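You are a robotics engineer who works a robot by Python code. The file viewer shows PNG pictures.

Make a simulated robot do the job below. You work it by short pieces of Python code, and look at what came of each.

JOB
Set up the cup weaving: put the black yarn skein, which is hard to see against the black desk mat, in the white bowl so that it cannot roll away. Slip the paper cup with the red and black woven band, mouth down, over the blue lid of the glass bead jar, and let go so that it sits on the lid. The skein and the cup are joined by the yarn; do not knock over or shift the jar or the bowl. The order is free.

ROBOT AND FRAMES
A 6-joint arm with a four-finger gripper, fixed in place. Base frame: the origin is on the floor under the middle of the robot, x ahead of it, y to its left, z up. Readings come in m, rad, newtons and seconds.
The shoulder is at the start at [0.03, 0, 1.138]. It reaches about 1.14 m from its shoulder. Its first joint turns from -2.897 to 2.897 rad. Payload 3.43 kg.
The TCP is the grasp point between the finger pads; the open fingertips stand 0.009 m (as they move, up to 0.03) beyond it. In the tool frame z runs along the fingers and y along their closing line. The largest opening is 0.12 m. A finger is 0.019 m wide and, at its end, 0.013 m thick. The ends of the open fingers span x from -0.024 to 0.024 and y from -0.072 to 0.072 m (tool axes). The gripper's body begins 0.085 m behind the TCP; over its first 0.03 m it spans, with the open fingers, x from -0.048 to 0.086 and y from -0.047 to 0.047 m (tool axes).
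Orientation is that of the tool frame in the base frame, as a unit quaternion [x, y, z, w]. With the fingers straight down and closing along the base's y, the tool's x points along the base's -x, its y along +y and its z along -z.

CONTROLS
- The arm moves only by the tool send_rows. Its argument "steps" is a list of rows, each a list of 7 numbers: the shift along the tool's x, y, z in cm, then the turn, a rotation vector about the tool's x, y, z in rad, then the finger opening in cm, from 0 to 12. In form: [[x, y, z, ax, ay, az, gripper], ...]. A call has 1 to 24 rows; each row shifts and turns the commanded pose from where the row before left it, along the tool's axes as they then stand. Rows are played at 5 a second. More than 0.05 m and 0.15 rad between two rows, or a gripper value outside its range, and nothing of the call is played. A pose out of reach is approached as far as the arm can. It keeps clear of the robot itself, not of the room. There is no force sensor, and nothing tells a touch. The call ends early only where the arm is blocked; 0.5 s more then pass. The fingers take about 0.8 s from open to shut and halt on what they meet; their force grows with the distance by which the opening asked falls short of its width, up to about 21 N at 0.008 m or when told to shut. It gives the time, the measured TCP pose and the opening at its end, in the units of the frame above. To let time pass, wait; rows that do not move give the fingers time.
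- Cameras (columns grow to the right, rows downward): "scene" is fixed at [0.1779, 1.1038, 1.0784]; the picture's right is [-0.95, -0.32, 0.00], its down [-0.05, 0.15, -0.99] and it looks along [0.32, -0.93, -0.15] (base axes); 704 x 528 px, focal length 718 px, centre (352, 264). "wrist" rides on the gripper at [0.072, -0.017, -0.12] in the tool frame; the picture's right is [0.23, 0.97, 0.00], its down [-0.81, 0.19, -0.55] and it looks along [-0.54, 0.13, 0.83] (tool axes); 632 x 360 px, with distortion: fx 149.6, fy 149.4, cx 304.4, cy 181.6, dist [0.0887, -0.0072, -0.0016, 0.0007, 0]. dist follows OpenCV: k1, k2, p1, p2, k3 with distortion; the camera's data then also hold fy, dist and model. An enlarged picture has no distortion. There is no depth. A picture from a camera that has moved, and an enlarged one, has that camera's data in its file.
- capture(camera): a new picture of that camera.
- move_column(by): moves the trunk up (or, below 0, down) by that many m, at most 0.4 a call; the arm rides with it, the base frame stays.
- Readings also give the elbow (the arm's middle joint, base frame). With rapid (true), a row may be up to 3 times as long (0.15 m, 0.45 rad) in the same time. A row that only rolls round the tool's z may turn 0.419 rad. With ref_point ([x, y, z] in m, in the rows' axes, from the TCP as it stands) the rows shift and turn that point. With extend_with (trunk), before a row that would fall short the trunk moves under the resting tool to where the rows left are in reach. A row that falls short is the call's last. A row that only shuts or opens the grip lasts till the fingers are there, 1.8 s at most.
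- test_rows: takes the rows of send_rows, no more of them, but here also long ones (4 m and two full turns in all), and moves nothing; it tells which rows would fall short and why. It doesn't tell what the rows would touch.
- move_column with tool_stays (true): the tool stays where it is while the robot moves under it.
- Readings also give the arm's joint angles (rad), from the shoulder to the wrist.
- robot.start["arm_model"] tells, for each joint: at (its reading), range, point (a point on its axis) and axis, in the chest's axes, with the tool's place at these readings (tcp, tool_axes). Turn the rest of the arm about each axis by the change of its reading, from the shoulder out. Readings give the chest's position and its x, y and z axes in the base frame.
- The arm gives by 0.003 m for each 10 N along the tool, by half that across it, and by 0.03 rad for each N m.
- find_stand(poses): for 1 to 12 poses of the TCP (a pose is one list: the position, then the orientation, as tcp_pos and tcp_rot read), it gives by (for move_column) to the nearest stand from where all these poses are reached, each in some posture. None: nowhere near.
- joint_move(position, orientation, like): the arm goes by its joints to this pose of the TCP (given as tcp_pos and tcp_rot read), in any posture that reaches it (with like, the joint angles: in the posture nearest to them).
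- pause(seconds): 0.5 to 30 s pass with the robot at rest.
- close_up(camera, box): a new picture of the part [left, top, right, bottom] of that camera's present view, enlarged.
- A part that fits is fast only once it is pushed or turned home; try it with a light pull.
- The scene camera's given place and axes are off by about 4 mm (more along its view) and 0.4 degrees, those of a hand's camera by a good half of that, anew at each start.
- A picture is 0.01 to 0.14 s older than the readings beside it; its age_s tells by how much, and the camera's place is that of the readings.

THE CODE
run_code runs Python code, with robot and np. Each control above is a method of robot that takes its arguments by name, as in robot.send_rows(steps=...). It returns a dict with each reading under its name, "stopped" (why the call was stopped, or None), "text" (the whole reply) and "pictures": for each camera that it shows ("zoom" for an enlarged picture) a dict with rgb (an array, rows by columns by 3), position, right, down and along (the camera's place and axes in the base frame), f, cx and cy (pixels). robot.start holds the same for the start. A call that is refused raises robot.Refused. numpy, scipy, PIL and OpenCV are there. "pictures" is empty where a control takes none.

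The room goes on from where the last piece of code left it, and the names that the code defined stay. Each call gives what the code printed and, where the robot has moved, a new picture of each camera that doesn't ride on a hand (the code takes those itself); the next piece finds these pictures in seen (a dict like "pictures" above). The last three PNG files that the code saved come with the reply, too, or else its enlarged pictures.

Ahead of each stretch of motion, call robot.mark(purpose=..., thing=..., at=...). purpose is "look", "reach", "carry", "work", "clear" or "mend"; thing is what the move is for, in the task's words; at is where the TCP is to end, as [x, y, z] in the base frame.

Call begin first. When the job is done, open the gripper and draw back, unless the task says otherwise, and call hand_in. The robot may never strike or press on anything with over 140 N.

Request:
begin()

```text
The code runs in /workdir/runs/start0.
time: 0.0
tcp_pos: [0.1476, 0.377, 1.0717]
tcp_rot: [0.0, 1.0, -0.001, 0.0]
opening: 0.1197
joint angles: [-1.265, -0.021, 0.0, 2.239, 0.0, 1.571, 1.265]
elbow: [0.027, -0.01, 1.5522]
trunk travel left (down, up): [-0.125, 0.415]
chest position: [0.0012, 0.0021, 1.1385]
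chest axes: [[1.0, 0.0, -0.0008], [0.0, 1.0, -0.0019], [0.0008, 0.0019, 1.0]]
at 0 s; pictures: scene
```

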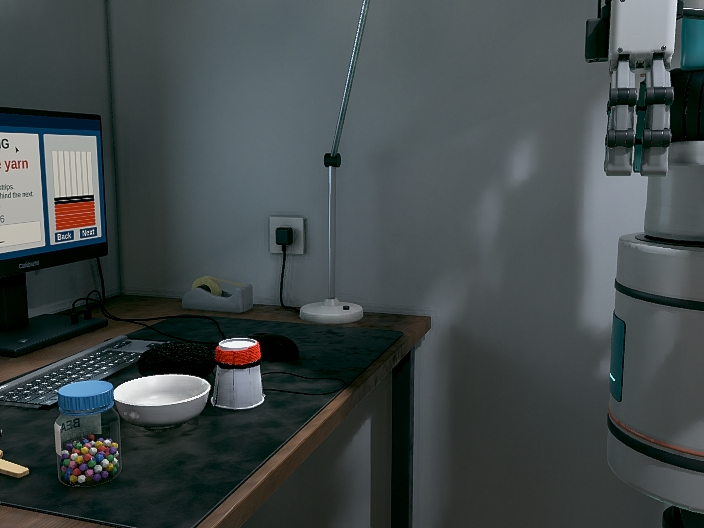

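```python
import numpy as np, cv2
from PIL import Image
s=robot.start
print({k:v for k,v in s.items() if k not in('pictures','text')})
print({k:v for k,v in s['pictures']['scene'].items() if k!='rgb'})
def save(p,name,gamma=1.0):
    a=p['rgb'].astype(float)/255
    Image.fromarray((a**gamma*255).astype(np.uint8)).save(name)
z1=robot.close_up(camera='scene',box=[0,300,360,528])['pictures']['zoom']
save(z1,'z1.png',0.6)
z2=robot.close_up(camera='scene',box=[120,310,320,440])['pictures']['zoom']
save(z2,'z2.png',0.5)
w=robot.capture(camera='wrist')['pictures']['wrist']
print({k:v for k,v in w.items() if k!='rgb'})
save(w,'w.png',0.7)
print({k:v for k,v in z2.items() if k!='rgb'}, z2['rgb'].shape)
```

```text
{'stopped': None, 'time': 0.0, 'tcp_pos': [0.1476, 0.377, 1.0717], 'tcp_rot': [0.0, 1.0, -0.001, 0.0], 'opening': 0.1197, 'joint angles': [-1.265, -0.021, 0.0, 2.239, 0.0, 1.571, 1.265], 'elbow': [0.027, -0.01, 1.5522], 'trunk travel left (down, up)': [-0.125, 0.415], 'chest position': [0.0012, 0.0021, 1.1385], 'chest axes': [[1.0, 0.0, -0.0008], [0.0, 1.0, -0.0019], [0.0008, 0.0019, 1.0]], 'arm_model': {'at': [-1.26536, -0.02164, 0.0, 2.23908, 0.00017, 1.56992, 1.26536], 'range': [[-2.86234, 2.86234], [-0.90757, 1.46608], [0.0, 0.0], [0.48869, 2.9147], [-2.86234, 2.86234], [-2.00713, 2.00713], [-3.00197, 3.00197]], 'point': [[0.0293, -0.0018, -0.1742], [0.0291, -0.0021, 0.0008], [0.0282, -0.0049, 0.1255], [0.0261, -0.0115, 0.4166], [0.1169, 0.2764, 0.1793], [0.147, 0.3718, 0.1795], [0.147, 0.372, 0.1145]], 'axis': [[0.0008, 0.0019, -1.0], [0.0, 0.0, 0.0], [0.0, 0.0, 0.0], [0.0, 0.0, 0.0], [0.3006, 0.9537, 0.002], [-0.9537, 0.3006, 0.0], [0.0008, 0.0027, -1.0]], 'slides': [False, False, False, False, False, False, False], 'tcp': [0.1472, 0.3725, -0.0635], 'tool_axes':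 [[-1.0, 0.0, -0.0008], [0.0, 1.0, 0.0027], [0.0008, 0.0027, -1.0]]}}
{'position': array([0.1779, 1.1038, 1.0784]), 'right': array([-0.9459, -0.3244,  0.    ]), 'down': array([-0.05  ,  0.1459, -0.988 ]), 'along': array([ 0.3205, -0.9346, -0.1542]), 'f': 717.9, 'cx': 352.0, 'cy': 264.0, 'age_s': 0.077}
{'position': array([0.0753, 0.3607, 1.1926]), 'right': array([-0.2299,  0.9732,  0.0014]), 'down': array([0.8116, 0.191 , 0.5522]), 'along': array([ 0.5371,  0.1281, -0.8338]), 'f': 149.6, 'cx': 304.4, 'cy': 181.6, 'fy': 149.4, 'dist': array([ 0.0887, -0.0072, -0.0016,  0.0007,  0.    ]), 'model': 'radial', 'age_s': 0.094}
{'position': array([0.1779, 1.1038, 1.0784]), 'right': array([-0.9459, -0.3244,  0.    ]), 'down': array([-0.05  ,  0.1459, -0.988 ]), 'along': array([ 0.3205, -0.9346, -0.1542]), 'f': 2526.9, 'cx': 816.6, 'cy': -126.7, 'age_s': 0.077} (528, 704, 3)
at 0 s; pictures: z1.png, z2.png, w.png
```

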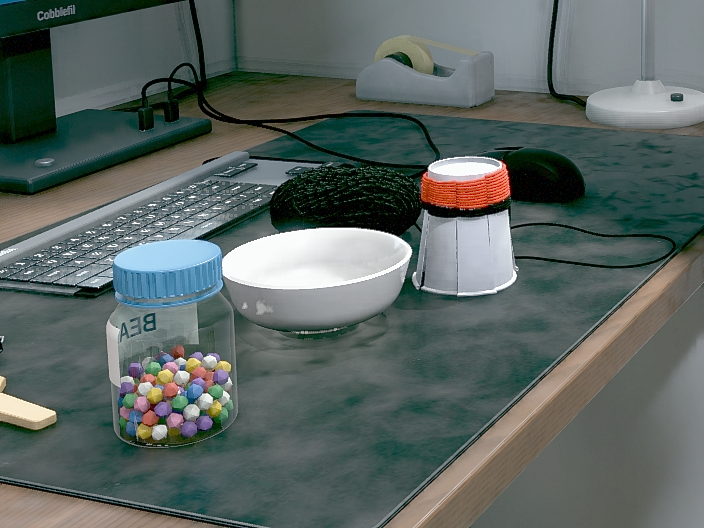

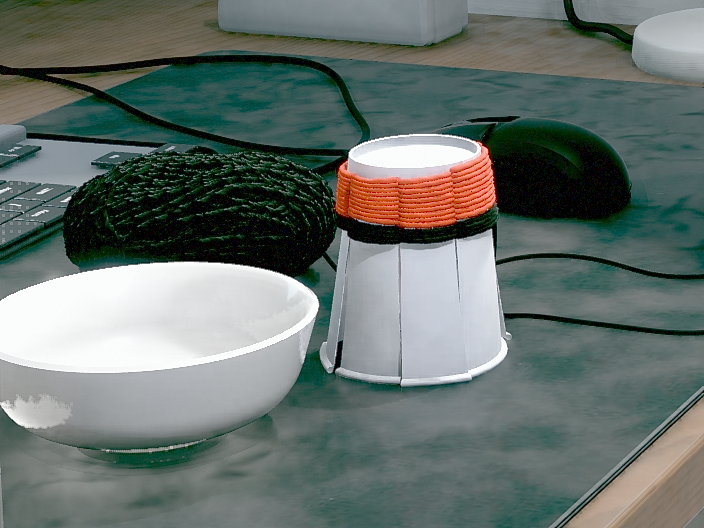

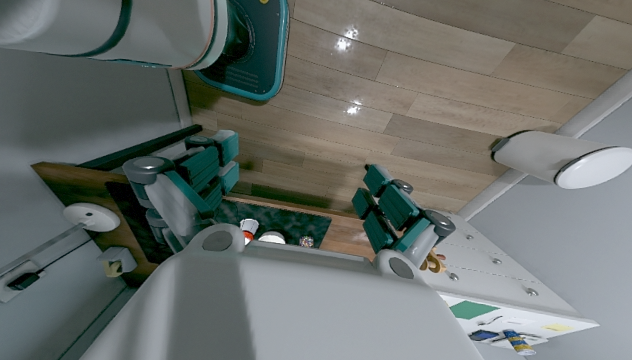

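```python
S0=robot.start['pictures']['scene']
W0=w
zw=robot.close_up(camera='wrist',box=[215,190,335,262])['pictures']['zoom']
save(zw,'z1.png',0.7)
print({k:v for k,v in zw.items() if k!='rgb'}, zw['rgb'].shape)
zj=robot.close_up(camera='scene',box=[20,370,180,490])['pictures']['zoom']
save(zj,'z2.png',0.7)
zc=robot.close_up(camera='scene',box=[200,320,360,440])['pictures']['zoom']
save(zc,'z3.png',0.5)
for z in (zj,zc): print({k:v for k,v in z.items() if k!='rgb'}, z['rgb'].shape)
```

```text
{'position': array([0.0753, 0.3607, 1.1926]), 'right': array([-0.2299,  0.9732,  0.0014]), 'down': array([0.8116, 0.191 , 0.5522]), 'along': array([ 0.5371,  0.1281, -0.8338]), 'f': 760.2, 'cx': 459.4, 'cy': -42.2, 'age_s': 0.094} (357, 632, 3)
{'position': array([0.1779, 1.1038, 1.0784]), 'right': array([-0.9459, -0.3244,  0.    ]), 'down': array([-0.05  ,  0.1459, -0.988 ]), 'along': array([ 0.3205, -0.9346, -0.1542]), 'f': 3158.6, 'cx': 1460.8, 'cy': -466.4, 'age_s': 0.077} (528, 704, 3)
{'position': array([0.1779, 1.1038, 1.0784]), 'right': array([-0.9459, -0.3244,  0.    ]), 'down': array([-0.05  ,  0.1459, -0.988 ]), 'along': array([ 0.3205, -0.9346, -0.1542]), 'f': 3158.6, 'cx': 668.8, 'cy': -246.4, 'age_s': 0.077} (528, 704, 3)
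at 0 s; pictures: z1.png, z2.png, z3.png
```

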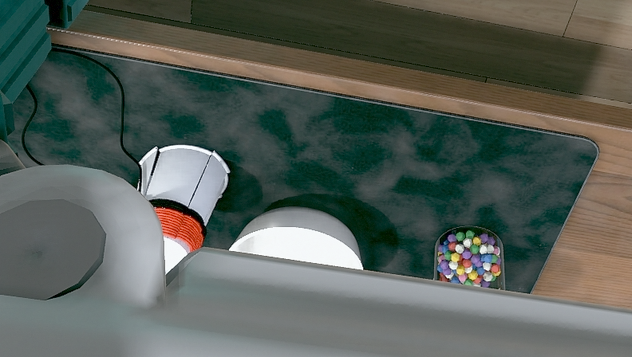

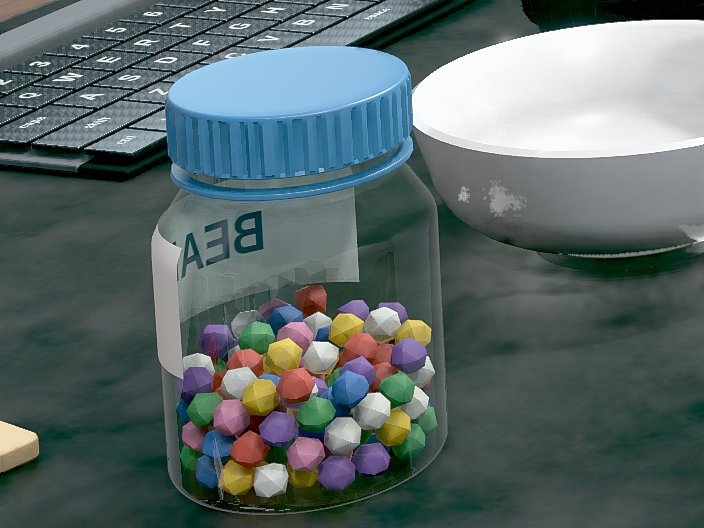

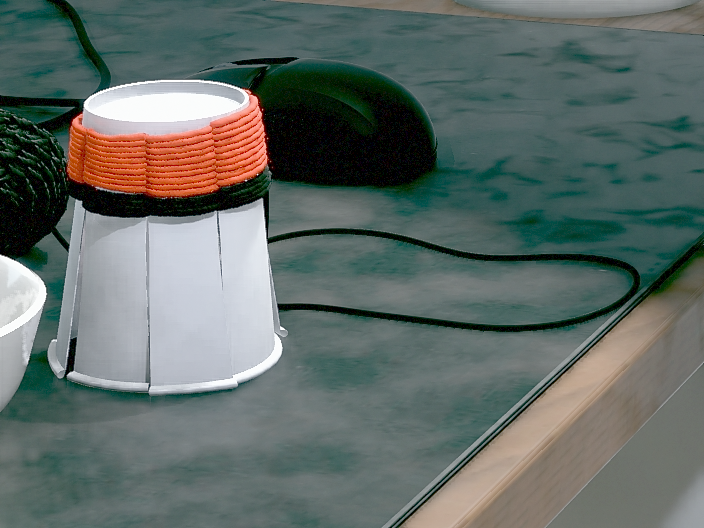

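```python
def ray(p,u,v):
    if 'dist' in p and p.get('dist') is not None and np.any(p['dist']):
        K=np.array([[p['f'],0,p['cx']],[0,p.get('fy',p['f']),p['cy']],[0,0,1]])
        xy=cv2.undistortPointsIter(np.array([[[u,v]]],float),K,np.array(p['dist']),None,None,(3,100,1e-9))[0,0]
    else: xy=((u-p['cx'])/p['f'],(v-p['cy'])/p['f'])
    d=np.array(p['along'])+xy[0]*np.array(p['right'])+xy[1]*np.array(p['down'])
    return np.array(p['position']),d/np.linalg.norm(d)
def onz(p,u,v,z):
    o,d=ray(p,u,v); return o+d*(z-o[2])/d[2]
def tri(*obs):
    A=np.zeros((3,3));b=np.zeros(3);rs=[]
    for p,u,v in obs:
        o,d=ray(p,u,v);M=np.eye(3)-np.outer(d,d);A+=M;b+=M@o;rs.append((o,M))
    X=np.linalg.solve(A,b);return X,[np.linalg.norm(M@(X-o)) for o,M in rs]
def proj(p,X):
    X=np.atleast_2d(X)-np.array(p['position'])
    c=np.stack([X@p['right'],X@p['down'],X@p['along']],1)
    if 'dist' in p and p.get('dist') is not None and np.any(p['dist']):
        K=np.array([[p['f'],0,p['cx']],[0,p.get('fy',p['f']),p['cy']],[0,0,1]])
        return cv2.projectPoints(c,np.zeros(3),np.zeros(3),K,np.array(p['dist']))[0][:,0]
    return np.stack([p['cx']+p['f']*c[:,0]/c[:,2],p['cy']+p['f']*c[:,1]/c[:,2]],1)
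np.set_printoptions(precision=4,suppress=True)
for z in (0.72,0.74,0.75,0.76,0.78):
    print(z,'mat edge wrist',onz(zw,300,88,z),onz(zw,560,132,z),'scene',onz(zc,385,526,z),onz(zc,700,238,z))
print('cup slit',tri((zw,214,151),(zc,237,386)), tri((zw,157,147),(zc,283,335)))
print('yarn loop',tri((zw,60,47),(zc,639,280)))
print('jar bottom',tri((zw,470,245),(zj,305,460)))
```

```text
0.72 mat edge wrist [0.5382 0.3331 0.72  ] [0.5383 0.5617 0.72  ] scene [0.534  0.3162 0.72  ] [0.5337 0.0306 0.72  ]
0.74 mat edge wrist [0.5186 0.3342 0.74  ] [0.5187 0.5531 0.74  ] scene [0.5141 0.3602 0.74  ] [0.5138 0.0905 0.74  ]
0.75 mat edge wrist [0.5088 0.3348 0.75  ] [0.5089 0.5489 0.75  ] scene [0.5042 0.3821 0.75  ] [0.5039 0.1205 0.75  ]
0.76 mat edge wrist [0.499  0.3354 0.76  ] [0.4991 0.5446 0.76  ] scene [0.4943 0.4041 0.76  ] [0.494  0.1504 0.76  ]
0.78 mat edge wrist [0.4794 0.3366 0.78  ] [0.4795 0.5361 0.78  ] scene [0.4744 0.4481 0.78  ] [0.4741 0.2103 0.78  ]
cup slit (array([0.6048, 0.2713, 0.7399]), [np.float64(0.0025005713706406827), np.float64(0.0025005713706407725)]) (array([0.6121, 0.2236, 0.7393]), [np.float64(0.0021823134836360196), np.float64(0.0021823134836360457)])
yarn loop (array([0.5154, 0.1499, 0.743 ]), [np.float64(0.00016322718729348958), np.float64(0.0001632271872934327)])
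jar bottom (array([0.6769, 0.5141, 0.7418]), [np.float64(0.002669296567638465), np.float64(0.002669296567638442)])
at 0 s; pictures: none, as the robot has not moved
```

```python
from scipy.optimize import least_squares
def circ(c,r,n=180):
    t=np.linspace(0,2*np.pi,n,endpoint=False);return np.stack([c[0]+r*np.cos(t),c[1]+r*np.sin(t),np.full(n,c[2])],1)
def fitc(p,pts,z):
    P=np.array([onz(p,u,v,z) for u,v in pts])
    def res(q):
        uv=proj(p,circ([q[0],q[1],z],q[2],1440))
        return [np.min(np.linalg.norm(uv-np.array(a),axis=1)) for a in pts]
    c=P.mean(0)
    r=least_squares(res,[c[0],c[1],np.mean(np.linalg.norm(P-c,axis=1))],diff_step=1e-3,x_scale=0.001)
    return r.x,np.abs(r.fun).max()
zm=0.741
print('cup foot',fitc(zc,[(49,358),(66,378),(100,388),(150,393),(200,391),(237,386),(270,367),(284,347),(287,332)],zm))
cuptop=[(83,103),(100,92),(130,83),(170,80),(210,82),(240,89),(249,98),(235,110),(200,118),(150,122),(110,119),(90,112)]
for z in (0.82,0.825,0.83,0.835):print('cuptop',z,fitc(zc,cuptop,z))
print('jar foot',fitc(zj,[(168,475),(190,499),(240,512),(300,513),(350,507),(400,489),(435,460),(447,435)],zm))
lid=[(167,98),(185,76),(230,57),(280,48),(330,45),(380,51),(409,70),(390,93),(340,110),(280,119),(220,120),(180,113)]
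for z in (0.83,0.84,0.85,0.86):print('lid',z,fitc(zj,lid,z))
bowl=[(0,300),(60,276),(120,265),(190,262),(260,269),(305,285),(319,303),(300,332),(240,356),(160,369),(80,372),(10,365)]
for z in (0.78,0.79,0.80):print('bowl',z,fitc(z2,bowl,z), fitc(zw,[(230,250),(245,234),(280,227),(320,233),(350,249),(362,268)],z))
print('bowl foot',fitc(z2,[(80,449),(110,453),(150,452),(185,448),(210,438)],zm))
print('skein',onz(z2,64,228,0.765),onz(z2,336,215,0.765),onz(z2,290,276,zm),onz(z2,80,270,zm))
print('yarn',[onz(zc,u,v,zm) for u,v in [(55,232),(68,248),(270,240),(340,231),(480,257),(600,258),(638,280),(520,327),(280,307)]])
```

```text
cup foot (array([0.6335, 0.2574, 0.037 ]), np.float64(4.671236363168695))
cuptop 0.82 (array([0.6356, 0.2514, 0.0254]), np.float64(1.1914968350912387))
cuptop 0.825 (array([0.6267, 0.2679, 0.0249]), np.float64(1.1982156424245969))
cuptop 0.83 (array([0.6179, 0.2844, 0.0244]), np.float64(1.203752581856489))
cuptop 0.835 (array([0.609 , 0.3009, 0.0239]), np.float64(1.2037796494982351))
jar foot (array([0.6737, 0.5137, 0.0315]), np.float64(3.2331495121187834))
lid 0.83 (array([0.6831, 0.5023, 0.0277]), np.float64(1.64532921789024))
lid 0.84 (array([0.6628, 0.5265, 0.0265]), np.float64(1.6409687591206568))
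lid 0.85 (array([0.6424, 0.5507, 0.0254]), np.float64(1.6321204292927278))
lid 0.86 (array([0.6221, 0.5749, 0.0243]), np.float64(1.6776921287903133))
bowl 0.78 (array([0.6918, 0.352 , 0.0613]), np.float64(1.6167642214554676)) (array([0.7006, 0.3572, 0.0606]), np.float64(1.5098338056558391))
bowl 0.79 (array([0.6745, 0.3771, 0.0592]), np.float64(1.691499902109543)) (array([0.6855, 0.3572, 0.0591]), np.float64(1.5073040976445515))
bowl 0.8 (array([0.6574, 0.4023, 0.0573]), np.float64(1.570064797083768)) (array([0.6703, 0.3573, 0.0576]), np.float64(1.5042938936096384))
bowl foot (array([0.6897, 0.3569, 0.0299]), np.float64(1.0882947754352605))
skein [0.8148 0.229  0.765 ] [0.7154 0.1747 0.765 ] [0.7297 0.1903 0.741 ] [0.8197 0.2125 0.741 ]
yarn [array([0.7295, 0.1605, 0.741 ]), array([0.716 , 0.1752, 0.741 ]), array([0.6539, 0.1443, 0.741 ]), array([0.6352, 0.127 , 0.741 ]), array([0.5774, 0.1382, 0.741 ]), array([0.5382, 0.1259, 0.741 ]), array([0.518 , 0.1439, 0.741 ]), array([0.538 , 0.2007, 0.741 ]), array([0.6193, 0.2079, 0.741 ])]
at 0 s; pictures: none, as the robot has not moved
```

```python
zs=robot.close_up(camera='scene',box=[120,315,240,405])['pictures']['zoom']
save(zs,'z1.png',0.4)
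zl=robot.close_up(camera='wrist',box=[0,150,200,360])['pictures']['zoom']
save(zl,'z2.png',0.7)
save(S0,'z3.png',0.6)
print('lamp base',onz(S0,331,316,0.74))
print('monitor foot',onz(S0,108,325,0.74),onz(S0,15,357,0.74))
print('keyboard',onz(S0,50,408,0.741),onz(S0,160,350,0.741))
print('mouse',onz(S0,275,358,0.741))
```

```text
lamp base [ 0.6943 -0.267   0.74  ]
monitor foot [ 1.0841 -0.0499  0.74  ] [1.0869 0.1883 0.74  ]
keyboard [0.8562 0.3676 0.741 ] [0.8804 0.0759 0.741 ]
mouse [0.6722 0.0559 0.741 ]
at 0 s; pictures: z1.png, z2.png, z3.png
```

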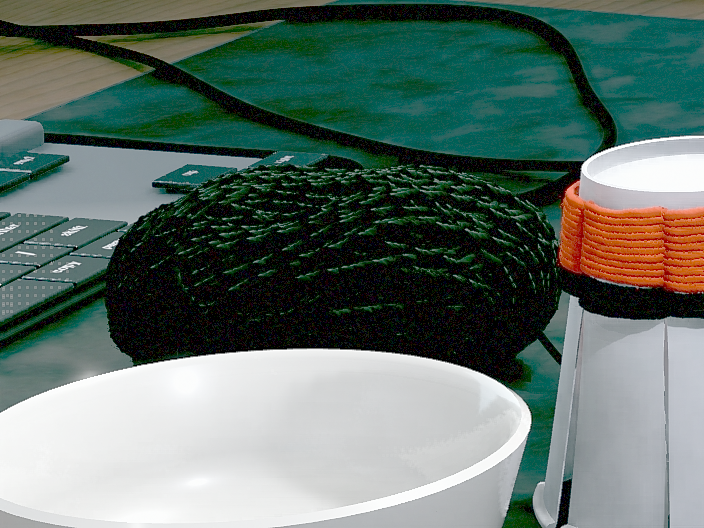

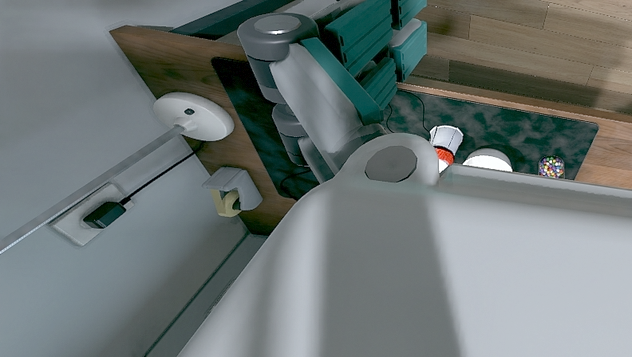

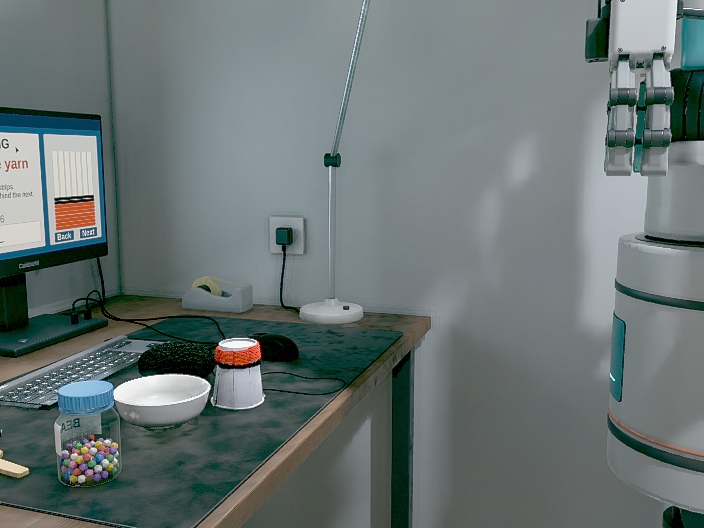

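```python
from scipy.spatial.transform import Rotation as Rot
zw2=robot.close_up(camera='wrist',box=[232,205,312,252])['pictures']['zoom']
save(zw2,'z1.png',0.5)
print('bowl shadow',fitc(zw,[(262,212),(285,198),(320,194),(360,202),(388,222),(398,245)],zm))
print(onz(zw,262,190,zm))
def Rdown(yaw): return Rot.from_euler('z',yaw)*Rot.from_quat([0,1,0,0])
for q in ([0.76,0.2,0.765],[0.69,0.357,0.78],[0.633,0.257,0.81],[0.674,0.514,0.93]):
    print(robot.find_stand(poses=[q+list(Rdown(0.4).as_quat())])['text'])
```

```text
bowl shadow (array([0.7092, 0.38  , 0.0688]), np.float64(0.7311055735995822))
[0.6485 0.3157 0.741 ]
by: -0.1
by: -0.1
by: 0.0
by: 0.0
at 0 s; pictures: scene, z1.png
```

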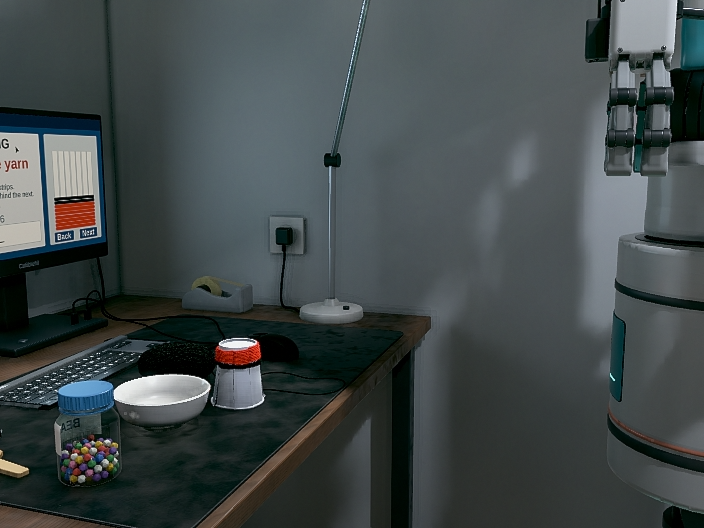

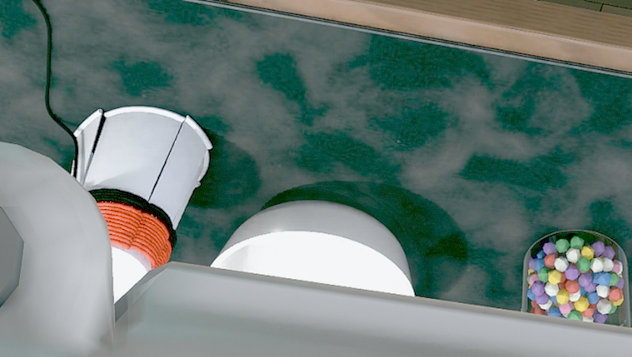

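```python
from scipy.spatial.transform import Slerp
from scipy.interpolate import PchipInterpolator
st={'p':np.array(s['tcp_pos']),'R':Rot.from_quat(s['tcp_rot']),'g':12.0}
def upd(r):
    st['p']=np.array(r['tcp_pos']);st['R']=Rot.from_quat(r['tcp_rot']);st['r']=r
    print('t',r['time'],'pos',r['tcp_pos'],'rot',r['tcp_rot'],'open',r['opening'],'stopped',r['stopped'],'elbow',r.get('elbow'),'q',r.get('joint angles'))
def rows_from(poses,p0=None,R0=None):
    p=st['p'] if p0 is None else p0;R=st['R'] if R0 is None else R0;rows=[]
    for q,Q,g in poses:
        d=R.inv().apply(np.array(q)-p)*100;a=(R.inv()*Q).as_rotvec()
        rows.append([float(x) for x in (*d,*a,g)]);p=np.array(q);R=Q
    return rows
def path(way,n,R1=None,g1=None,ease=True,rspan=(0,1),gspan=(0,1)):
    P=np.array([st['p']]+[np.array(x,float) for x in way])
    L=np.r_[0,np.cumsum(np.linalg.norm(np.diff(P,axis=0),axis=1))]
    f=PchipInterpolator(L/L[-1],P) if len(P)>2 else (lambda u:P[0]+(P[1]-P[0])*u)
    R1=st['R'] if R1 is None else R1;g0=st['g'];g1=g0 if g1 is None else g1
    sl=Slerp([0,1],Rot.concatenate([st['R'],R1]))
    t=(np.arange(n)+0.5)/n
    v=np.minimum(1,np.minimum(t,1-t)/0.25+0.12) if ease else np.ones(n)
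    U=np.cumsum(v)/v.sum();out=[]
    for u in U:
        u=min(u,1.0)
        ur=np.clip((u-rspan[0])/(rspan[1]-rspan[0]),0,1);ug=np.clip((u-gspan[0])/(gspan[1]-gspan[0]),0,1)
        out.append((f(u),sl(ur),g0+(g1-g0)*ug))
    return out
def go(poses,**k):
    rows=rows_from(poses)
    r=robot.send_rows(steps=rows,**k);st['g']=rows[-1][6];upd(r);return r
def chk(poses):
    rows=np.array(rows_from(poses));print('max step',np.linalg.norm(rows[:,:3],axis=1).max(),'max turn',np.linalg.norm(rows[:,3:6],axis=1).max())
    print(robot.test_rows(steps=rows.tolist())['text'])
chk([([0.72,0.2,0.9],Rdown(0.45),9),([0.765,0.2,0.762],Rdown(0.45),9),([0.765,0.2,0.85],Rdown(0.45),9),([0.69,0.357,0.85],Rdown(0.45),9),([0.69,0.357,0.775],Rdown(0.45),9)])
```

```text
max step 62.32588948422638 max turn 0.45000436916596437
would fall short: row 1, 2, 3, 4, 5 (row 1: the arm would meet the robot's body; short by 0.383 m and 0.279 rad; another posture of the arm reaches the last pose; with extend_with the robot looks for a place from which the rows are in reach)
at 0 s; pictures: scene
```

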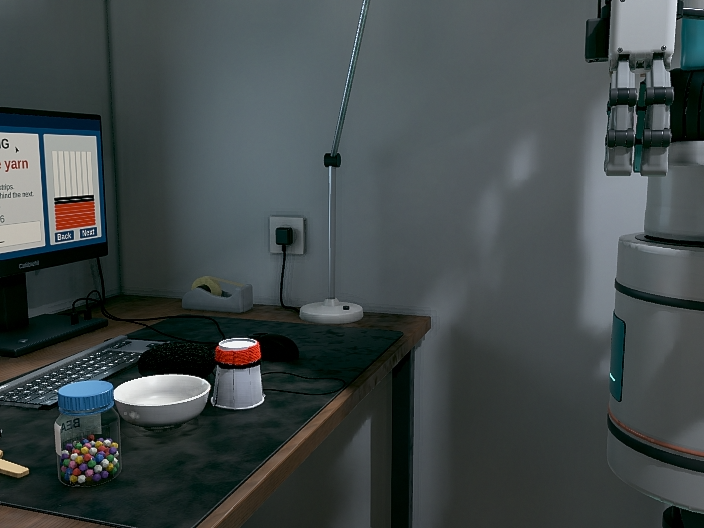

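```python
print(s['arm_model'])
for yaw in (0,0.45,-0.5):
  for way in ([[0.72,0.2,0.9]],[[0.45,0.42,1.05],[0.72,0.2,0.9]],[[0.5,0.38,1.07],[0.72,0.2,0.95]]):
    print(yaw,way);chk(path(way,20,Rdown(yaw)))
```

```text
{'at': [-1.26536, -0.02164, 0.0, 2.23908, 0.00017, 1.56992, 1.26536], 'range': [[-2.86234, 2.86234], [-0.90757, 1.46608], [0.0, 0.0], [0.48869, 2.9147], [-2.86234, 2.86234], [-2.00713, 2.00713], [-3.00197, 3.00197]], 'point': [[0.0293, -0.0018, -0.1742], [0.0291, -0.0021, 0.0008], [0.0282, -0.0049, 0.1255], [0.0261, -0.0115, 0.4166], [0.1169, 0.2764, 0.1793], [0.147, 0.3718, 0.1795], [0.147, 0.372, 0.1145]], 'axis': [[0.0008, 0.0019, -1.0], [0.0, 0.0, 0.0], [0.0, 0.0, 0.0], [0.0, 0.0, 0.0], [0.3006, 0.9537, 0.002], [-0.9537, 0.3006, 0.0], [0.0008, 0.0027, -1.0]], 'slides': [False, False, False, False, False, False, False], 'tcp': [0.1472, 0.3725, -0.0635], 'tool_axes': [[-1.0, 0.0, -0.0008], [0.0, 1.0, 0.0027], [0.0008, 0.0027, -1.0]]}
0 [[0.72, 0.2, 0.9]]
max step 3.8568000918457015 max turn 0.00012376233498352358
would fall short: row 9, 10, 11, 12, 13, 14, 15, 16, 17, 18, 19, 20 (row 9: the arm would meet the robot's body; short by 0.029 m and 0.0 rad; another posture of the arm reaches the last pose; with extend_with the robot looks for a place from which the rows are in reach)
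0 [[0.45, 0.42, 1.05], [0.72, 0.2, 0.9]]
max step 4.907331968689851 max turn 0.00012376233498352358
would fall short: row 4, 5, 6, 7, 8, 9, 10, 14, 15, 16, 17, 18, 19, 20 (row 4: the arm would meet the robot's body; short by 0.004 m and 0.0 rad; another posture of the arm reaches the last pose; with extend_with the robot looks for a place from which the rows are in reach)
0 [[0.5, 0.38, 1.07], [0.72, 0.2, 0.95]]
max step 4.689292698048195 max turn 0.00012376233498352358
would fall short: row 8, 9, 10, 11, 12, 13, 14, 15, 16, 17, 18, 19, 20 (row 8: the arm would meet the robot's body; short by 0.039 m and 0.0 rad; another posture of the arm reaches the last pose; with extend_with the robot looks for a place from which the rows are in reach)
0.45 [[0.72, 0.2, 0.9]]
max step 3.8568000918457015 max turn 0.02784680502264637
would fall short: row 9, 10, 11, 12, 13, 14, 15, 16, 17, 18, 19, 20 (row 9: the arm would meet the robot's body; short by 0.029 m and 0.017 rad; another posture of the arm reaches the last pose; with extend_with the robot looks for a place from which the rows are in reach)
0.45 [[0.45, 0.42, 1.05], [0.72, 0.2, 0.9]]
max step 4.907331968689851 max turn 0.02784680502264637
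would fall short: row 4, 5, 6, 7, 8, 9, 13, 14, 15 (row 4: the arm would meet the robot's body; short by 0.004 m and 0.0 rad; another posture of the arm reaches the last pose; with extend_with the robot looks for a place from which the rows are in reach)
0.45 [[0.5, 0.38, 1.07], [0.72, 0.2, 0.95]]
max step 4.689292698048195 max turn 0.02784680502264637
would fall short: row 8, 9, 10, 11, 12, 13, 14 (row 8: the arm would meet the robot's body; short by 0.039 m and 0.035 rad; another posture of the arm reaches the last pose; with extend_with the robot looks for a place from which the rows are in reach)
-0.5 [[0.72, 0.2, 0.9]]
max step 3.8568000918457015 max turn 0.030940836404666633
would fall short: row 9, 10, 11, 12, 13, 14, 15, 16, 17, 18, 19, 20 (row 9: the arm would meet the robot's body; short by 0.029 m and 0.017 rad; another posture of the arm reaches the last pose; with extend_with the robot looks for a place from which the rows are in reach)
-0.5 [[0.45, 0.42, 1.05], [0.72, 0.2, 0.9]]
max step 4.90733196868985 max turn 0.030940836404666633
would fall short: row 4, 5, 6, 7, 8, 9, 10, 11, 14, 15, 16, 17, 18, 19, 20 (row 4: the arm would meet the robot's body; short by 0.004 m and 0.0 rad; another posture of the arm reaches the last pose; with extend_with the robot looks for a place from which the rows are in reach)
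-0.5 [[0.5, 0.38, 1.07], [0.72, 0.2, 0.95]]
max step 4.6892926980481935 max turn 0.030940836404666633
would fall short: row 8, 9, 10, 11, 12, 13, 14, 15, 16, 17, 18, 19, 20 (row 8: the arm would meet the robot's body; short by 0.039 m and 0.035 rad; another posture of the arm reaches the last pose; with extend_with the robot looks for a place from which the rows are in reach)
at 0 s; pictures: scene
```

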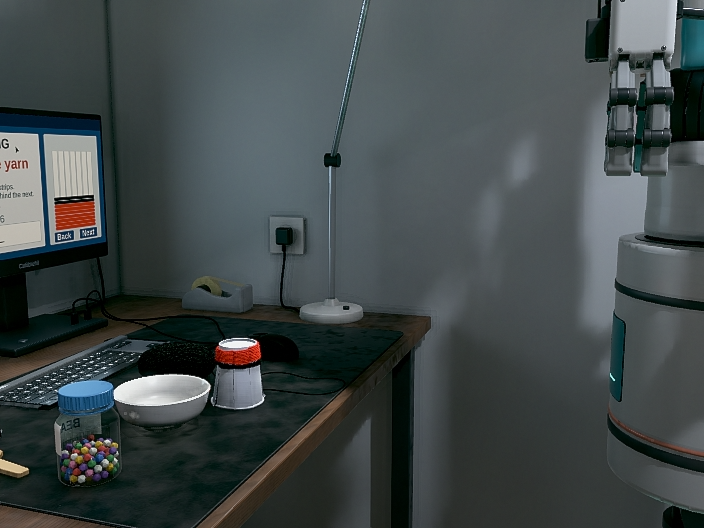

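```python
def short(poses,p0=None,R0=None):
    rows=rows_from(poses,p0,R0)
    r=robot.test_rows(steps=rows);return r
r=short(path([[0.72,0.2,0.9]],20,Rdown(0.45)));print({k:v for k,v in r.items() if k!='pictures'})
sh=np.array([0.03,0])
def pol(rad,az,z): return np.array([sh[0]+rad*np.cos(az),rad*np.sin(az),z])
az0=1.268;r0=0.395
print('arc',short([(pol(r0,a,1.0717),Rdown(0),12) for a in np.linspace(az0,0.1,24)])['text'])
print('arc rot',short([(pol(r0,a,1.0717),Rdown(a-az0),12) for a in np.linspace(az0,0.1,24)])['text'])
print('radial',short([(pol(x,az0,1.0717),Rdown(0),12) for x in np.linspace(r0,0.85,24)])['text'])
print('down',short([(pol(r0,az0,z),Rdown(0),12) for z in np.linspace(1.0717,0.75,24)])['text'])
print('up',short([(pol(r0,az0,z),Rdown(0),12) for z in np.linspace(1.0717,1.35,24)])['text'])
```

```text
{'stopped': None, 'text': "would fall short: row 9, 10, 11, 12, 13, 14, 15, 16, 17, 18, 19, 20 (row 9: the arm would meet the robot's body; short by 0.029 m and 0.017 rad; another posture of the arm reaches the last pose; with extend_with the robot looks for a place from which the rows are in reach)", 'would fall short': "row 9, 10, 11, 12, 13, 14, 15, 16, 17, 18, 19, 20 (row 9: the arm would meet the robot's body; short by 0.029 m and 0.017 rad; another posture of the arm reaches the last pose; with extend_with the robot looks for a place from which the rows are in reach)"}
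arc every row is in reach
arc rot every row is in reach
radial would fall short: row 3, 4, 5, 6, 7, 8, 9, 10, 11, 12, 13, 14, 15, 16, 17, 18, 19, 20, 21, 22, 23, 24 (row 3: the arm would meet the robot's body; short by 0.004 m and 0.0 rad; another posture of the arm reaches the last pose; with extend_with the robot looks for a place from which the rows are in reach)
down would fall short: row 7, 8, 9, 10, 11, 12, 13, 14, 15, 16, 17, 18, 19, 20, 21, 22, 23, 24 (row 7: the arm would meet the robot's body; short by 0.009 m and 0.0 rad; no clear posture reaches the last pose from here; with extend_with the robot looks for a place from which the rows are in reach)
up would fall short: row 9, 10, 11, 12, 13, 14, 15, 16, 17, 18, 19, 20, 21, 22, 23, 24 (row 9: the arm would meet the robot's body; short by 0.004 m and 0.0 rad; the last pose is in reach with the trunk moved by 0.2 m; with extend_with the robot looks for a place from which the rows are in reach)
at 0 s; pictures: scene
```

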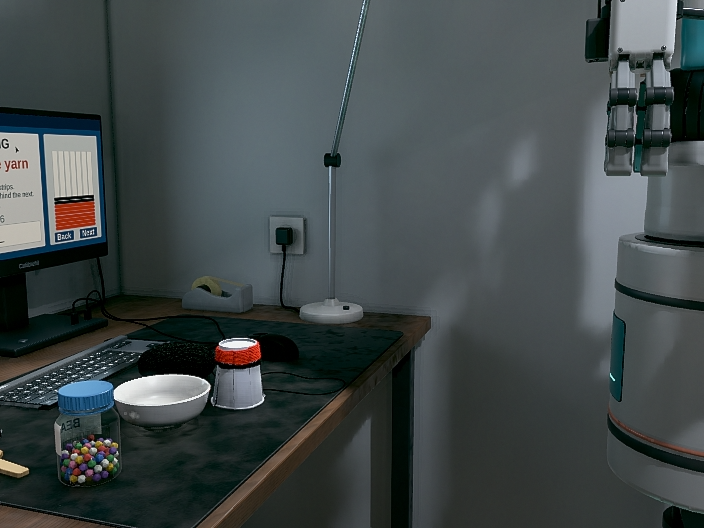

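```python
import re
def brief(t):
    if 'every row' in t: return 'OK'
    m=re.match(r'would fall short: row ([\d, ]+) \((.*?);',t);return m.group(1).replace(' ','')+' | '+m.group(2)
for az in (1.0,0.8,0.6,0.45,0.27,0.1):
    for z in (1.0717,1.0):
        po=[(pol(r0,az+(az0-az)*2/3,1.0717),Rdown(0),12),(pol(r0,az+(az0-az)/3,1.0717),Rdown(0),12),(pol(r0,az,z),Rdown(0),12)]+[(pol(x,az,z),Rdown(0),12) for x in np.linspace(r0+0.02,0.815,21)]
        print(az,z,brief(short(po)['text']))
zb=robot.close_up(camera='scene',box=[504,0,704,300])['pictures']['zoom'];save(zb,'z1.png',0.6)
```

```text
1.0 1.0717 8,9,10,11,12,13,14,15,16,17,18,19,20,21,22,23,24 | row 8: the arm would meet the robot's body
1.0 1.0 6,7,8,9,10,11,12,13,14,15,16,17,18,19,20,21,22,23,24 | row 6: the arm would meet the robot's body
0.8 1.0717 10,11,12,13,14,15,16,17,18,19,20,21,22,23,24 | row 10: the arm would meet the robot's body
0.8 1.0 6,7,8,9,10,11,12,13,14,15,16,17,18,19,20,21,22,23,24 | row 6: the arm would meet the robot's body
0.6 1.0717 12,13,14,15,16,17,18,19,20,21,22,23,24 | row 12: the arm would meet the robot's body
0.6 1.0 8,9,10,11,12,13,14,15,16,17,18,19,20,21,22,23,24 | row 8: the arm would meet the robot's body
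0.45 1.0717 OK
0.45 1.0 OK
0.27 1.0717 OK
0.27 1.0 OK
0.1 1.0717 OK
0.1 1.0 OK
at 0 s; pictures: scene, z1.png
```

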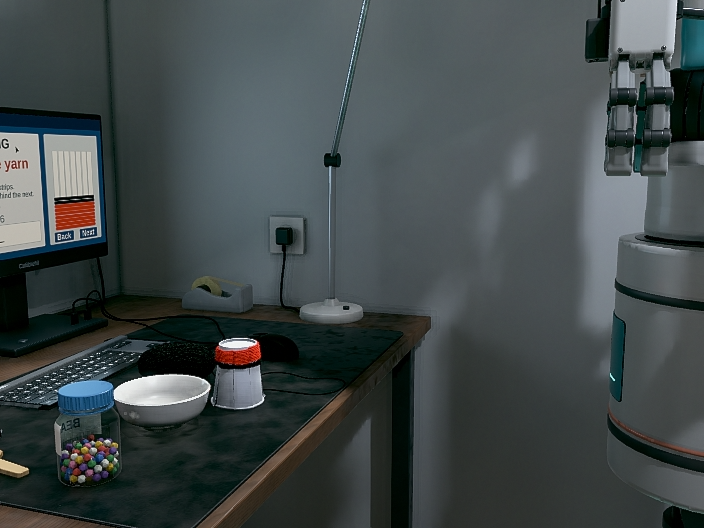

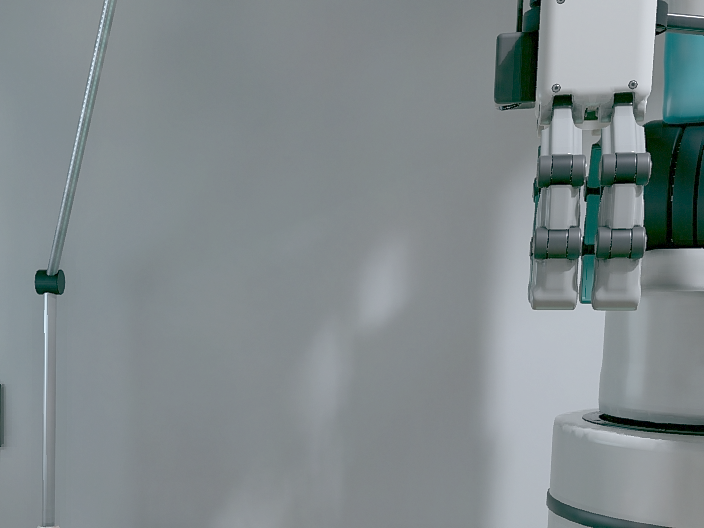

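```python
for az in (1.2,0.8,0.67,0.6,0.5):
    for rel in (-1.2,-0.6,-0.3,0,0.4):
        z=1.0
        po=[(pol(r0,az+(az0-az)*2/3,1.0717),Rdown((az+rel)/3),12),(pol(r0,az+(az0-az)/3,1.0717),Rdown((az+rel)*2/3),12),(pol(r0,az,z),Rdown(az+rel),12)]+[(pol(x,az,z),Rdown(az+rel),12) for x in np.linspace(r0+0.02,0.815,21)]
        print(az,rel,brief(short(po)['text']))
```

```text
1.2 -1.2 4,5,6,7,8,9,10,11,12,13,14,15,16,17,18,19,20,21,22,23,24 | row 4: the arm would meet the robot's body
1.2 -0.6 4,5,6,7,8,9,10,11,12,13,14,15,16,17,18,19,20,21,22,23,24 | row 4: the arm would meet the robot's body
1.2 -0.3 4,5,6,7,8,9,10,11,12,13,14,15,16,17,18,19,20,21,22,23,24 | row 4: the arm would meet the robot's body
1.2 0 4,5,6,7,8,9,10,11,12,13,14,15,16,17,18,19,20,21,22,23,24 | row 4: the arm would meet the robot's body
1.2 0.4 4,5,6,7,8,9,10,11,12,13,14,15,16,17,18,19,20,21,22,23,24 | row 4: the arm would meet the robot's body
0.8 -1.2 6,7,8,9,10,11,12,13,14,15,16,17,18,19,20,21,22,23,24 | row 6: the arm would meet the robot's body
0.8 -0.6 6,7,8,9,10,11,12,13,14,15,16,17,18,19,20,21,22,23,24 | row 6: the arm would meet the robot's body
0.8 -0.3 6,7,8,9,10,11,12,13,14,15,16,17,18,19,20,21,22,23,24 | row 6: the arm would meet the robot's body
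0.8 0 6,7,8,9,10,11,12,13,14,15,16,17,18,19,20,21,22,23,24 | row 6: the arm would meet the robot's body
0.8 0.4 6,7,8,9,10,11,12,13,14,15,16,17,18,19,20,21,22,23,24 | row 6: the arm would meet the robot's body
0.67 -1.2 7,8,9,10,11,12,13,14,15,16,17,18,19,20,21,22,23,24 | row 7: the arm would meet the robot's body
0.67 -0.6 7,8,9,10,11,12,13,14,15,16,17,18,19,20,21,22,23,24 | row 7: the arm would meet the robot's body
0.67 -0.3 7,8,9,10,11,12,13,14,15,16,17,18,19,20,21,22,23,24 | row 7: the arm would meet the robot's body
0.67 0 7,8,9,10,11,12,13,14,15,16,17,18,19,20,21,22,23,24 | row 7: the arm would meet the robot's body
0.67 0.4 7,8,9,10,11,12,13,14,15,16,17,18,19,20,21,22,23,24 | row 7: the arm would meet the robot's body
0.6 -1.2 8,9,10,11,12,13,14,15,16,17,18,19,20,21,22,23,24 | row 8: the arm would meet the robot's body
0.6 -0.6 8,9,10,11,12,13,14,15,16,17,18,19,20,21,22,23,24 | row 8: the arm would meet the robot's body
0.6 -0.3 8,9,10,11,12,13,14,15,16,17,18,19,20,21,22,23,24 | row 8: the arm would meet the robot's body
0.6 0 8,9,10,11,12,13,14,15,16,17,18,19,20,21,22,23,24 | row 8: the arm would meet the robot's body
0.6 0.4 8,9,10,11,12,13,14,15,16,17,18,19,20,21,22,23,24 | row 8: the arm would meet the robot's body
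0.5 -1.2 OK
0.5 -0.6 OK
0.5 -0.3 OK
0.5 0 OK
0.5 0.4 OK
at 0 s; pictures: scene
```

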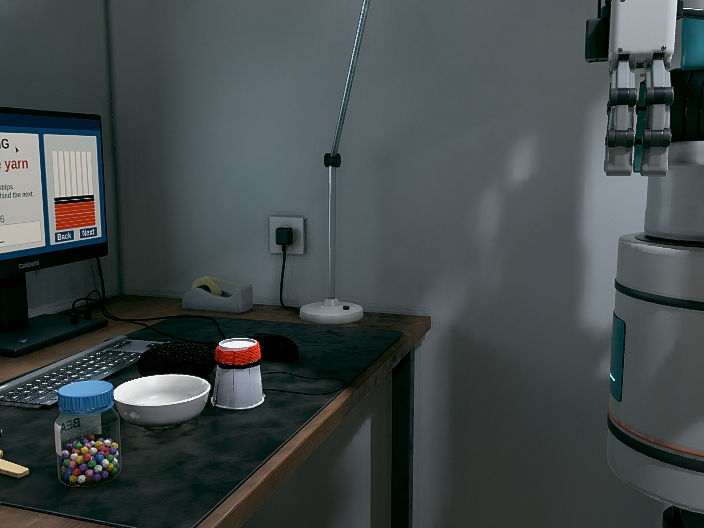

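```python
pre=[(pol(r0,1.0,1.0717),Rdown(0),12),(pol(r0,0.7,1.0717),Rdown(0.2),12),(pol(r0+0.02,0.4,1.06),Rdown(0.4),12)]
for rad in (0.5,0.6,0.7,0.76,0.824):
  for z in (1.0,0.93,0.83,0.76):
    po=pre+[(pol(rad,0.3,z),Rdown(0.4),12)]+[(pol(rad,a,z),Rdown(0.4),12) for a in np.arange(0.35,1.0,0.05)]
    t=brief(short(po)['text'])
    print(rad,z,t)
```

```text
0.5 1.0 10,11,12,13,14,15,16,17 | row 10: the arm would meet the robot's body
0.5 0.93 14,15,16,17 | row 14: the arm would meet the robot's body
0.5 0.83 OK
0.5 0.76 4,5,6,7,8,9,10,11,12,13,14,15,16,17 | row 4: joint 3 at its end (1 is at the shoulder)
0.6 1.0 17 | row 17: the arm would meet the robot's body
0.6 0.93 OK
0.6 0.83 OK
0.6 0.76 OK
0.7 1.0 OK
0.7 0.93 OK
0.7 0.83 OK
0.7 0.76 OK
0.76 1.0 OK
0.76 0.93 OK
0.76 0.83 OK
0.76 0.76 OK
0.824 1.0 OK
0.824 0.93 OK
0.824 0.83 OK
0.824 0.76 OK
at 0 s; pictures: scene
```

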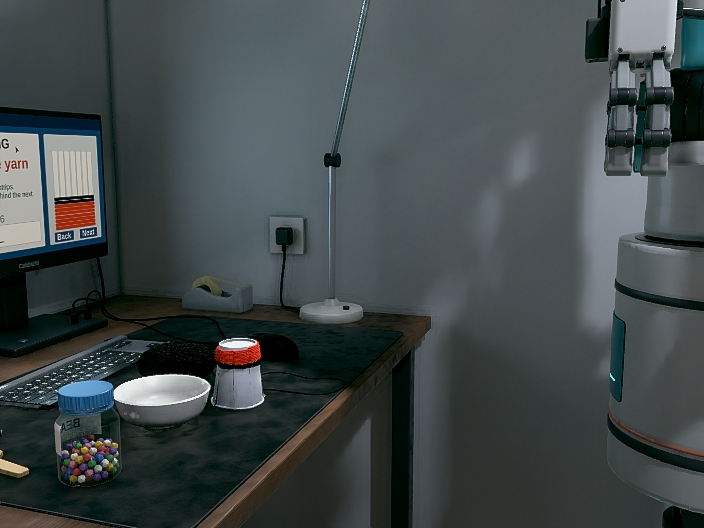

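```python
po=path([[0.30,0.285,1.06],[0.44,0.215,1.025],[0.62,0.195,0.955],[0.75,0.2,0.89]],20,Rdown(0.45),9.0)
chk(po)
t=short(po)['text']
if 'every row' in t:
    robot.mark(purpose='reach',thing='black yarn skein',at=[0.765,0.2,0.765])
    go(po)
    W1=robot.capture(camera='wrist')['pictures']['wrist'];save(W1,'w.png',0.6)
    c=proj(W1,[0.76,0.2,0.765])[0];print(c)
    Z1=robot.close_up(camera='wrist',box=[int(c[0]-110),int(c[1]-62),int(c[0]+110),int(c[1]+62)])['pictures']['zoom'];save(Z1,'z1.png',0.5)
```

```text
max step 4.322014811832859 max turn 0.02784680502264637
every row is in reach
t 5.2 pos [0.7517, 0.1993, 0.8917] rot [-0.225, 0.974, 0.001, 0.001] open 0.0901 stopped None elbow [0.3587, 0.0891, 1.3738] q [-0.269, 0.963, 0.0, 2.238, 0.003, 1.564, -0.183]
[300.3228 140.4686]
at 5 s; pictures: scene, w.png, z1.png
```

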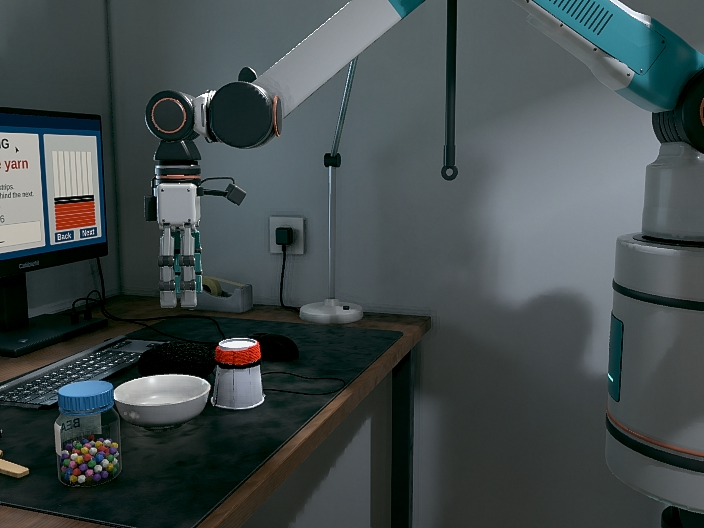

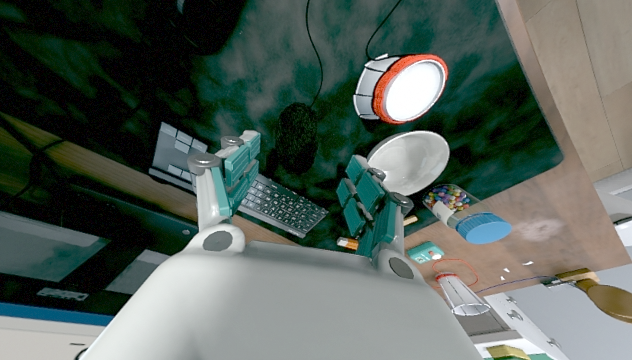

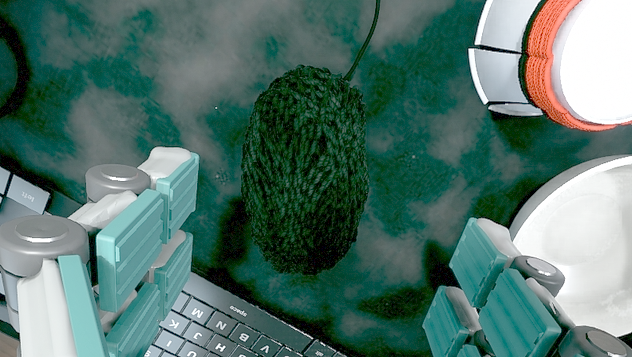

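```python
def ortho(p,x0,x1,y0,y1,z,res=0.0005,gamma=0.6,grid=0.02):
    xs=np.arange(x1,x0,-res);ys=np.arange(y1,y0,-res)
    X,Y=np.meshgrid(xs,ys,indexing='ij')
    uv=proj(p,np.stack([X.ravel(),Y.ravel(),np.full(X.size,z)],1)).astype(np.float32)
    im=cv2.remap(p['rgb'],uv[:,0].reshape(X.shape),uv[:,1].reshape(X.shape),cv2.INTER_LINEAR)
    im=((im/255.)**gamma*255).astype(np.uint8).copy()
    for x in np.arange(np.ceil(x0/grid)*grid,x1,grid):
        i=int(round((x1-x)/res));cv2.line(im,(0,i),(10,i),(255,255,0),1);cv2.putText(im,'%.2f'%x,(12,i+4),0,0.35,(255,255,0),1)
        for y in np.arange(np.ceil(y0/grid)*grid,y1,grid):
            cv2.circle(im,(int(round((y1-y)/res)),i),1,(255,255,0),-1)
    for y in np.arange(np.ceil(y0/grid)*grid,y1,grid):
        j=int(round((y1-y)/res));cv2.putText(im,'%.2f'%y,(j-12,12),0,0.35,(255,255,0),1)
    return im
Image.fromarray(ortho(Z1,0.68,0.85,0.12,0.29,0.765,0.00028,0.45)).save('o.png')
Z1c=robot.close_up(camera='wrist',box=[330,35,490,135])['pictures']['zoom'];save(Z1c,'z1.png',0.8)
Z1b=robot.close_up(camera='wrist',box=[345,120,535,250])['pictures']['zoom'];save(Z1b,'z2.png',0.8)
print(Z1c['rgb'].shape,Z1b['rgb'].shape)
```

```text
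(357, 632, 3) (357, 632, 3)
at 5 s; pictures: o.png, z1.png, z2.png
```

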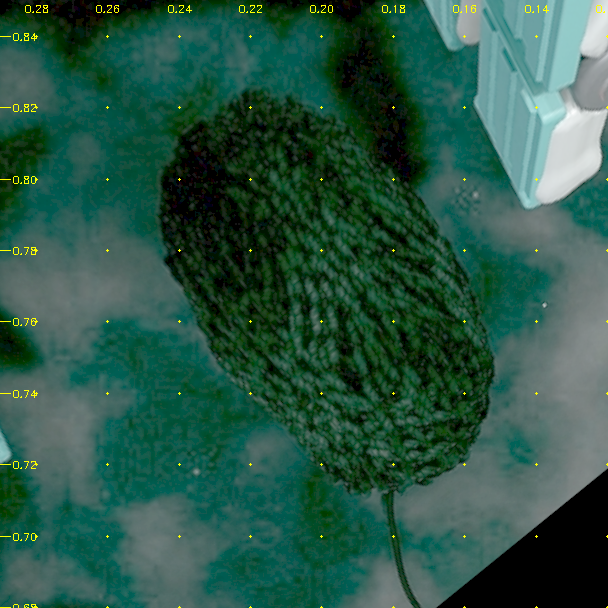

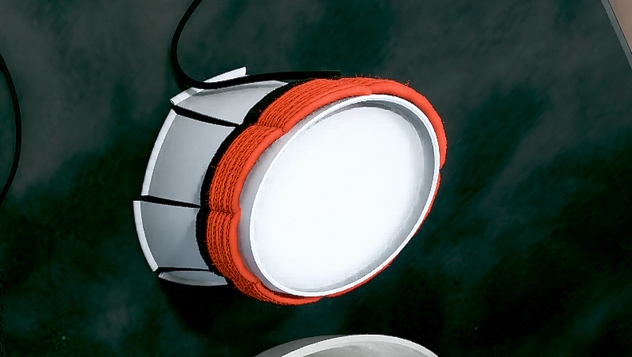

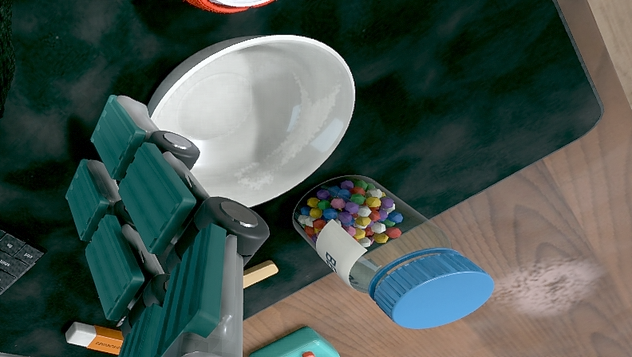

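```python
def cdist(p,c,r,pts):
    uv=proj(p,circ(c,r,720));a=uv;b=np.roll(uv,-1,0);out=[]
    cen=uv.mean(0)
    for q in np.array(pts,float):
        d=b-a;t=np.clip(((q-a)*d).sum(1)/(d*d).sum(1),0,1);n=a+t[:,None]*d;e=np.linalg.norm(n-q,axis=1);i=e.argmin()
        out.append(e[i]*np.sign(np.linalg.norm(q-cen)-np.linalg.norm(n[i]-cen)))
    return np.array(out)*np.linalg.norm(np.array(c)-p['position'])/p['f']
def fit3(obs,x0):
    r=least_squares(lambda q:np.concatenate([cdist(p,q[:3],q[3],pts) for p,pts in obs]),x0,x_scale=0.001,diff_step=1e-5)
    return r.x,np.abs(r.fun).max()
bowl1=[(152,116),(175,83),(210,56),(250,39),(290,35),(330,48),(351,75),(354,105),(340,142),(310,176),(275,198),(250,207)]
print('bowl',fit3([(Z1b,bowl1),(z2,bowl)],[0.69,0.357,0.782,0.06]))
print('bowl w only',fit3([(Z1b,bowl1),(zw,[(230,250),(245,234),(280,227),(320,233),(350,249),(362,268)])],[0.69,0.357,0.782,0.06]))
for z in (0.778,0.782,0.786):print(z,fitc(Z1b,bowl1,z))
cup1=[(240,215),(250,175),(280,136),(320,108),(365,95),(405,101),(432,125),(440,165),(428,210),(395,257),(350,288),(305,297),(265,281),(245,250)]
print('cuptop',fit3([(Z1c,cup1),(zc,cuptop)],[0.633,0.257,0.822,0.025]))
lid1=[(391,314),(402,295),(430,278),(465,271),(488,275),(494,286),(483,303),(455,320),(420,329),(398,325)]
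print('lid',fit3([(Z1b,lid1),(zj,lid)],[0.674,0.514,0.835,0.027]))
print('cupfoot',fitc(Z1c,[(245,68),(205,80),(172,100),(158,135),(142,190),(134,203),(140,240),(155,270)],0.742))
# skein height
print(ray(zs,330,165))
for u,v in [(330,167),(108,290),(558,265)]:
    o,d=ray(zs,u,v);t=((np.array([0.767,0.199])-o[:2])@d[:2])/(d[:2]@d[:2]);print(o+t*d)
S1=seen['scene']
zg=robot.close_up(camera='scene',box=[100,270,300,420])['pictures']['zoom'];save(zg,'z1.png',0.6)
```

```text
bowl (array([0.6861, 0.3622, 0.7839, 0.0617]), np.float64(0.0015640483799789873))
bowl w only (array([0.6866, 0.3568, 0.7902, 0.0602]), np.float64(0.002147851239996403))
0.778 (array([0.6863, 0.3678, 0.0637]), np.float64(0.9413118232593078))
0.782 (array([0.6864, 0.3641, 0.0626]), np.float64(0.9428826195977754))
0.786 (array([0.6865, 0.3604, 0.0615]), np.float64(0.9423489545827625))
cuptop (array([0.633 , 0.2518, 0.8208, 0.0271]), np.float64(0.002837477807641603))
lid (array([0.6742, 0.5191, 0.837 , 0.028 ]), np.float64(0.003752277075370436))
cupfoot (array([0.6321, 0.2539, 0.0406]), np.float64(7.372886181789216))
(array([0.1779, 1.1038, 1.0784]), array([ 0.5279, -0.8104, -0.2541]))
[0.7672 0.1991 0.7942]
[0.8123 0.2319 0.7666]
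[0.7183 0.1708 0.765 ]
at 5 s; pictures: z1.png
```

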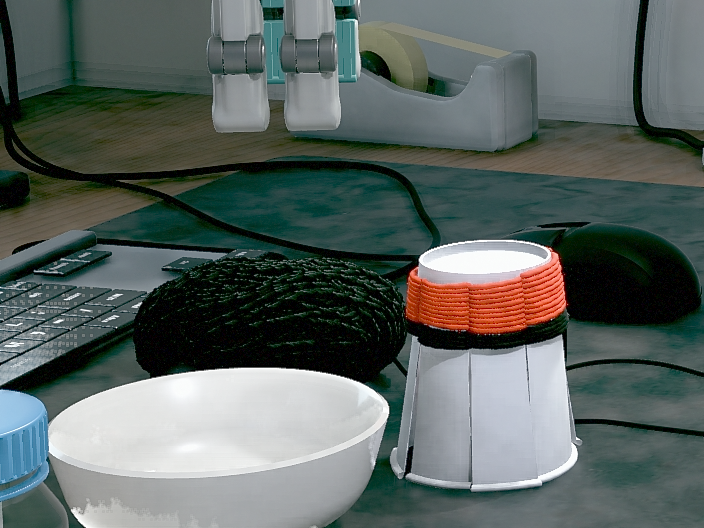

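```python
def onplane(p,u,v,P0,n):
    o,d=ray(p,u,v);return o+d*((np.array(P0)-o)@n)/(d@n)
R=st['R'];p=st['p']
for u,v in [(214,131),(268,131),(287,130),(340,128)]:
    X=onplane(zg,u,v,p+R.apply([0,0.056,0]),R.apply([0,1,0]));print('now',R.inv().apply(X-p))
R0=Rot.from_quat(s['tcp_rot']);p0=np.array(s['tcp_pos'])
for u,v in [(531,309),(576,309),(593,309),(640,309)]:
    X=onplane(zb,u,v,p0+R0.apply([0,0.07,0]),R0.apply([0,1,0]));print('start',R0.inv().apply(X-p0))
ZL=robot.close_up(camera='wrist',box=[190,115,290,215])['pictures']['zoom'];save(ZL,'z1.png',0.7)
ZR=robot.close_up(camera='wrist',box=[320,140,420,240])['pictures']['zoom'];save(ZR,'z2.png',0.7)
zf=robot.close_up(camera='scene',box=[120,220,240,320])['pictures']['zoom'];save(zf,'z3.png',0.7)
```

```text
now [-0.0252  0.056   0.028 ]
now [-0.0042  0.056   0.0286]
now [0.0032 0.056  0.0283]
now [0.024 0.056 0.028]
start [-0.0256  0.07    0.0132]
start [-0.0051  0.07    0.013 ]
start [0.0025 0.07   0.0129]
start [0.0232 0.07   0.0127]
at 5 s; pictures: z1.png, z2.png, z3.png
```

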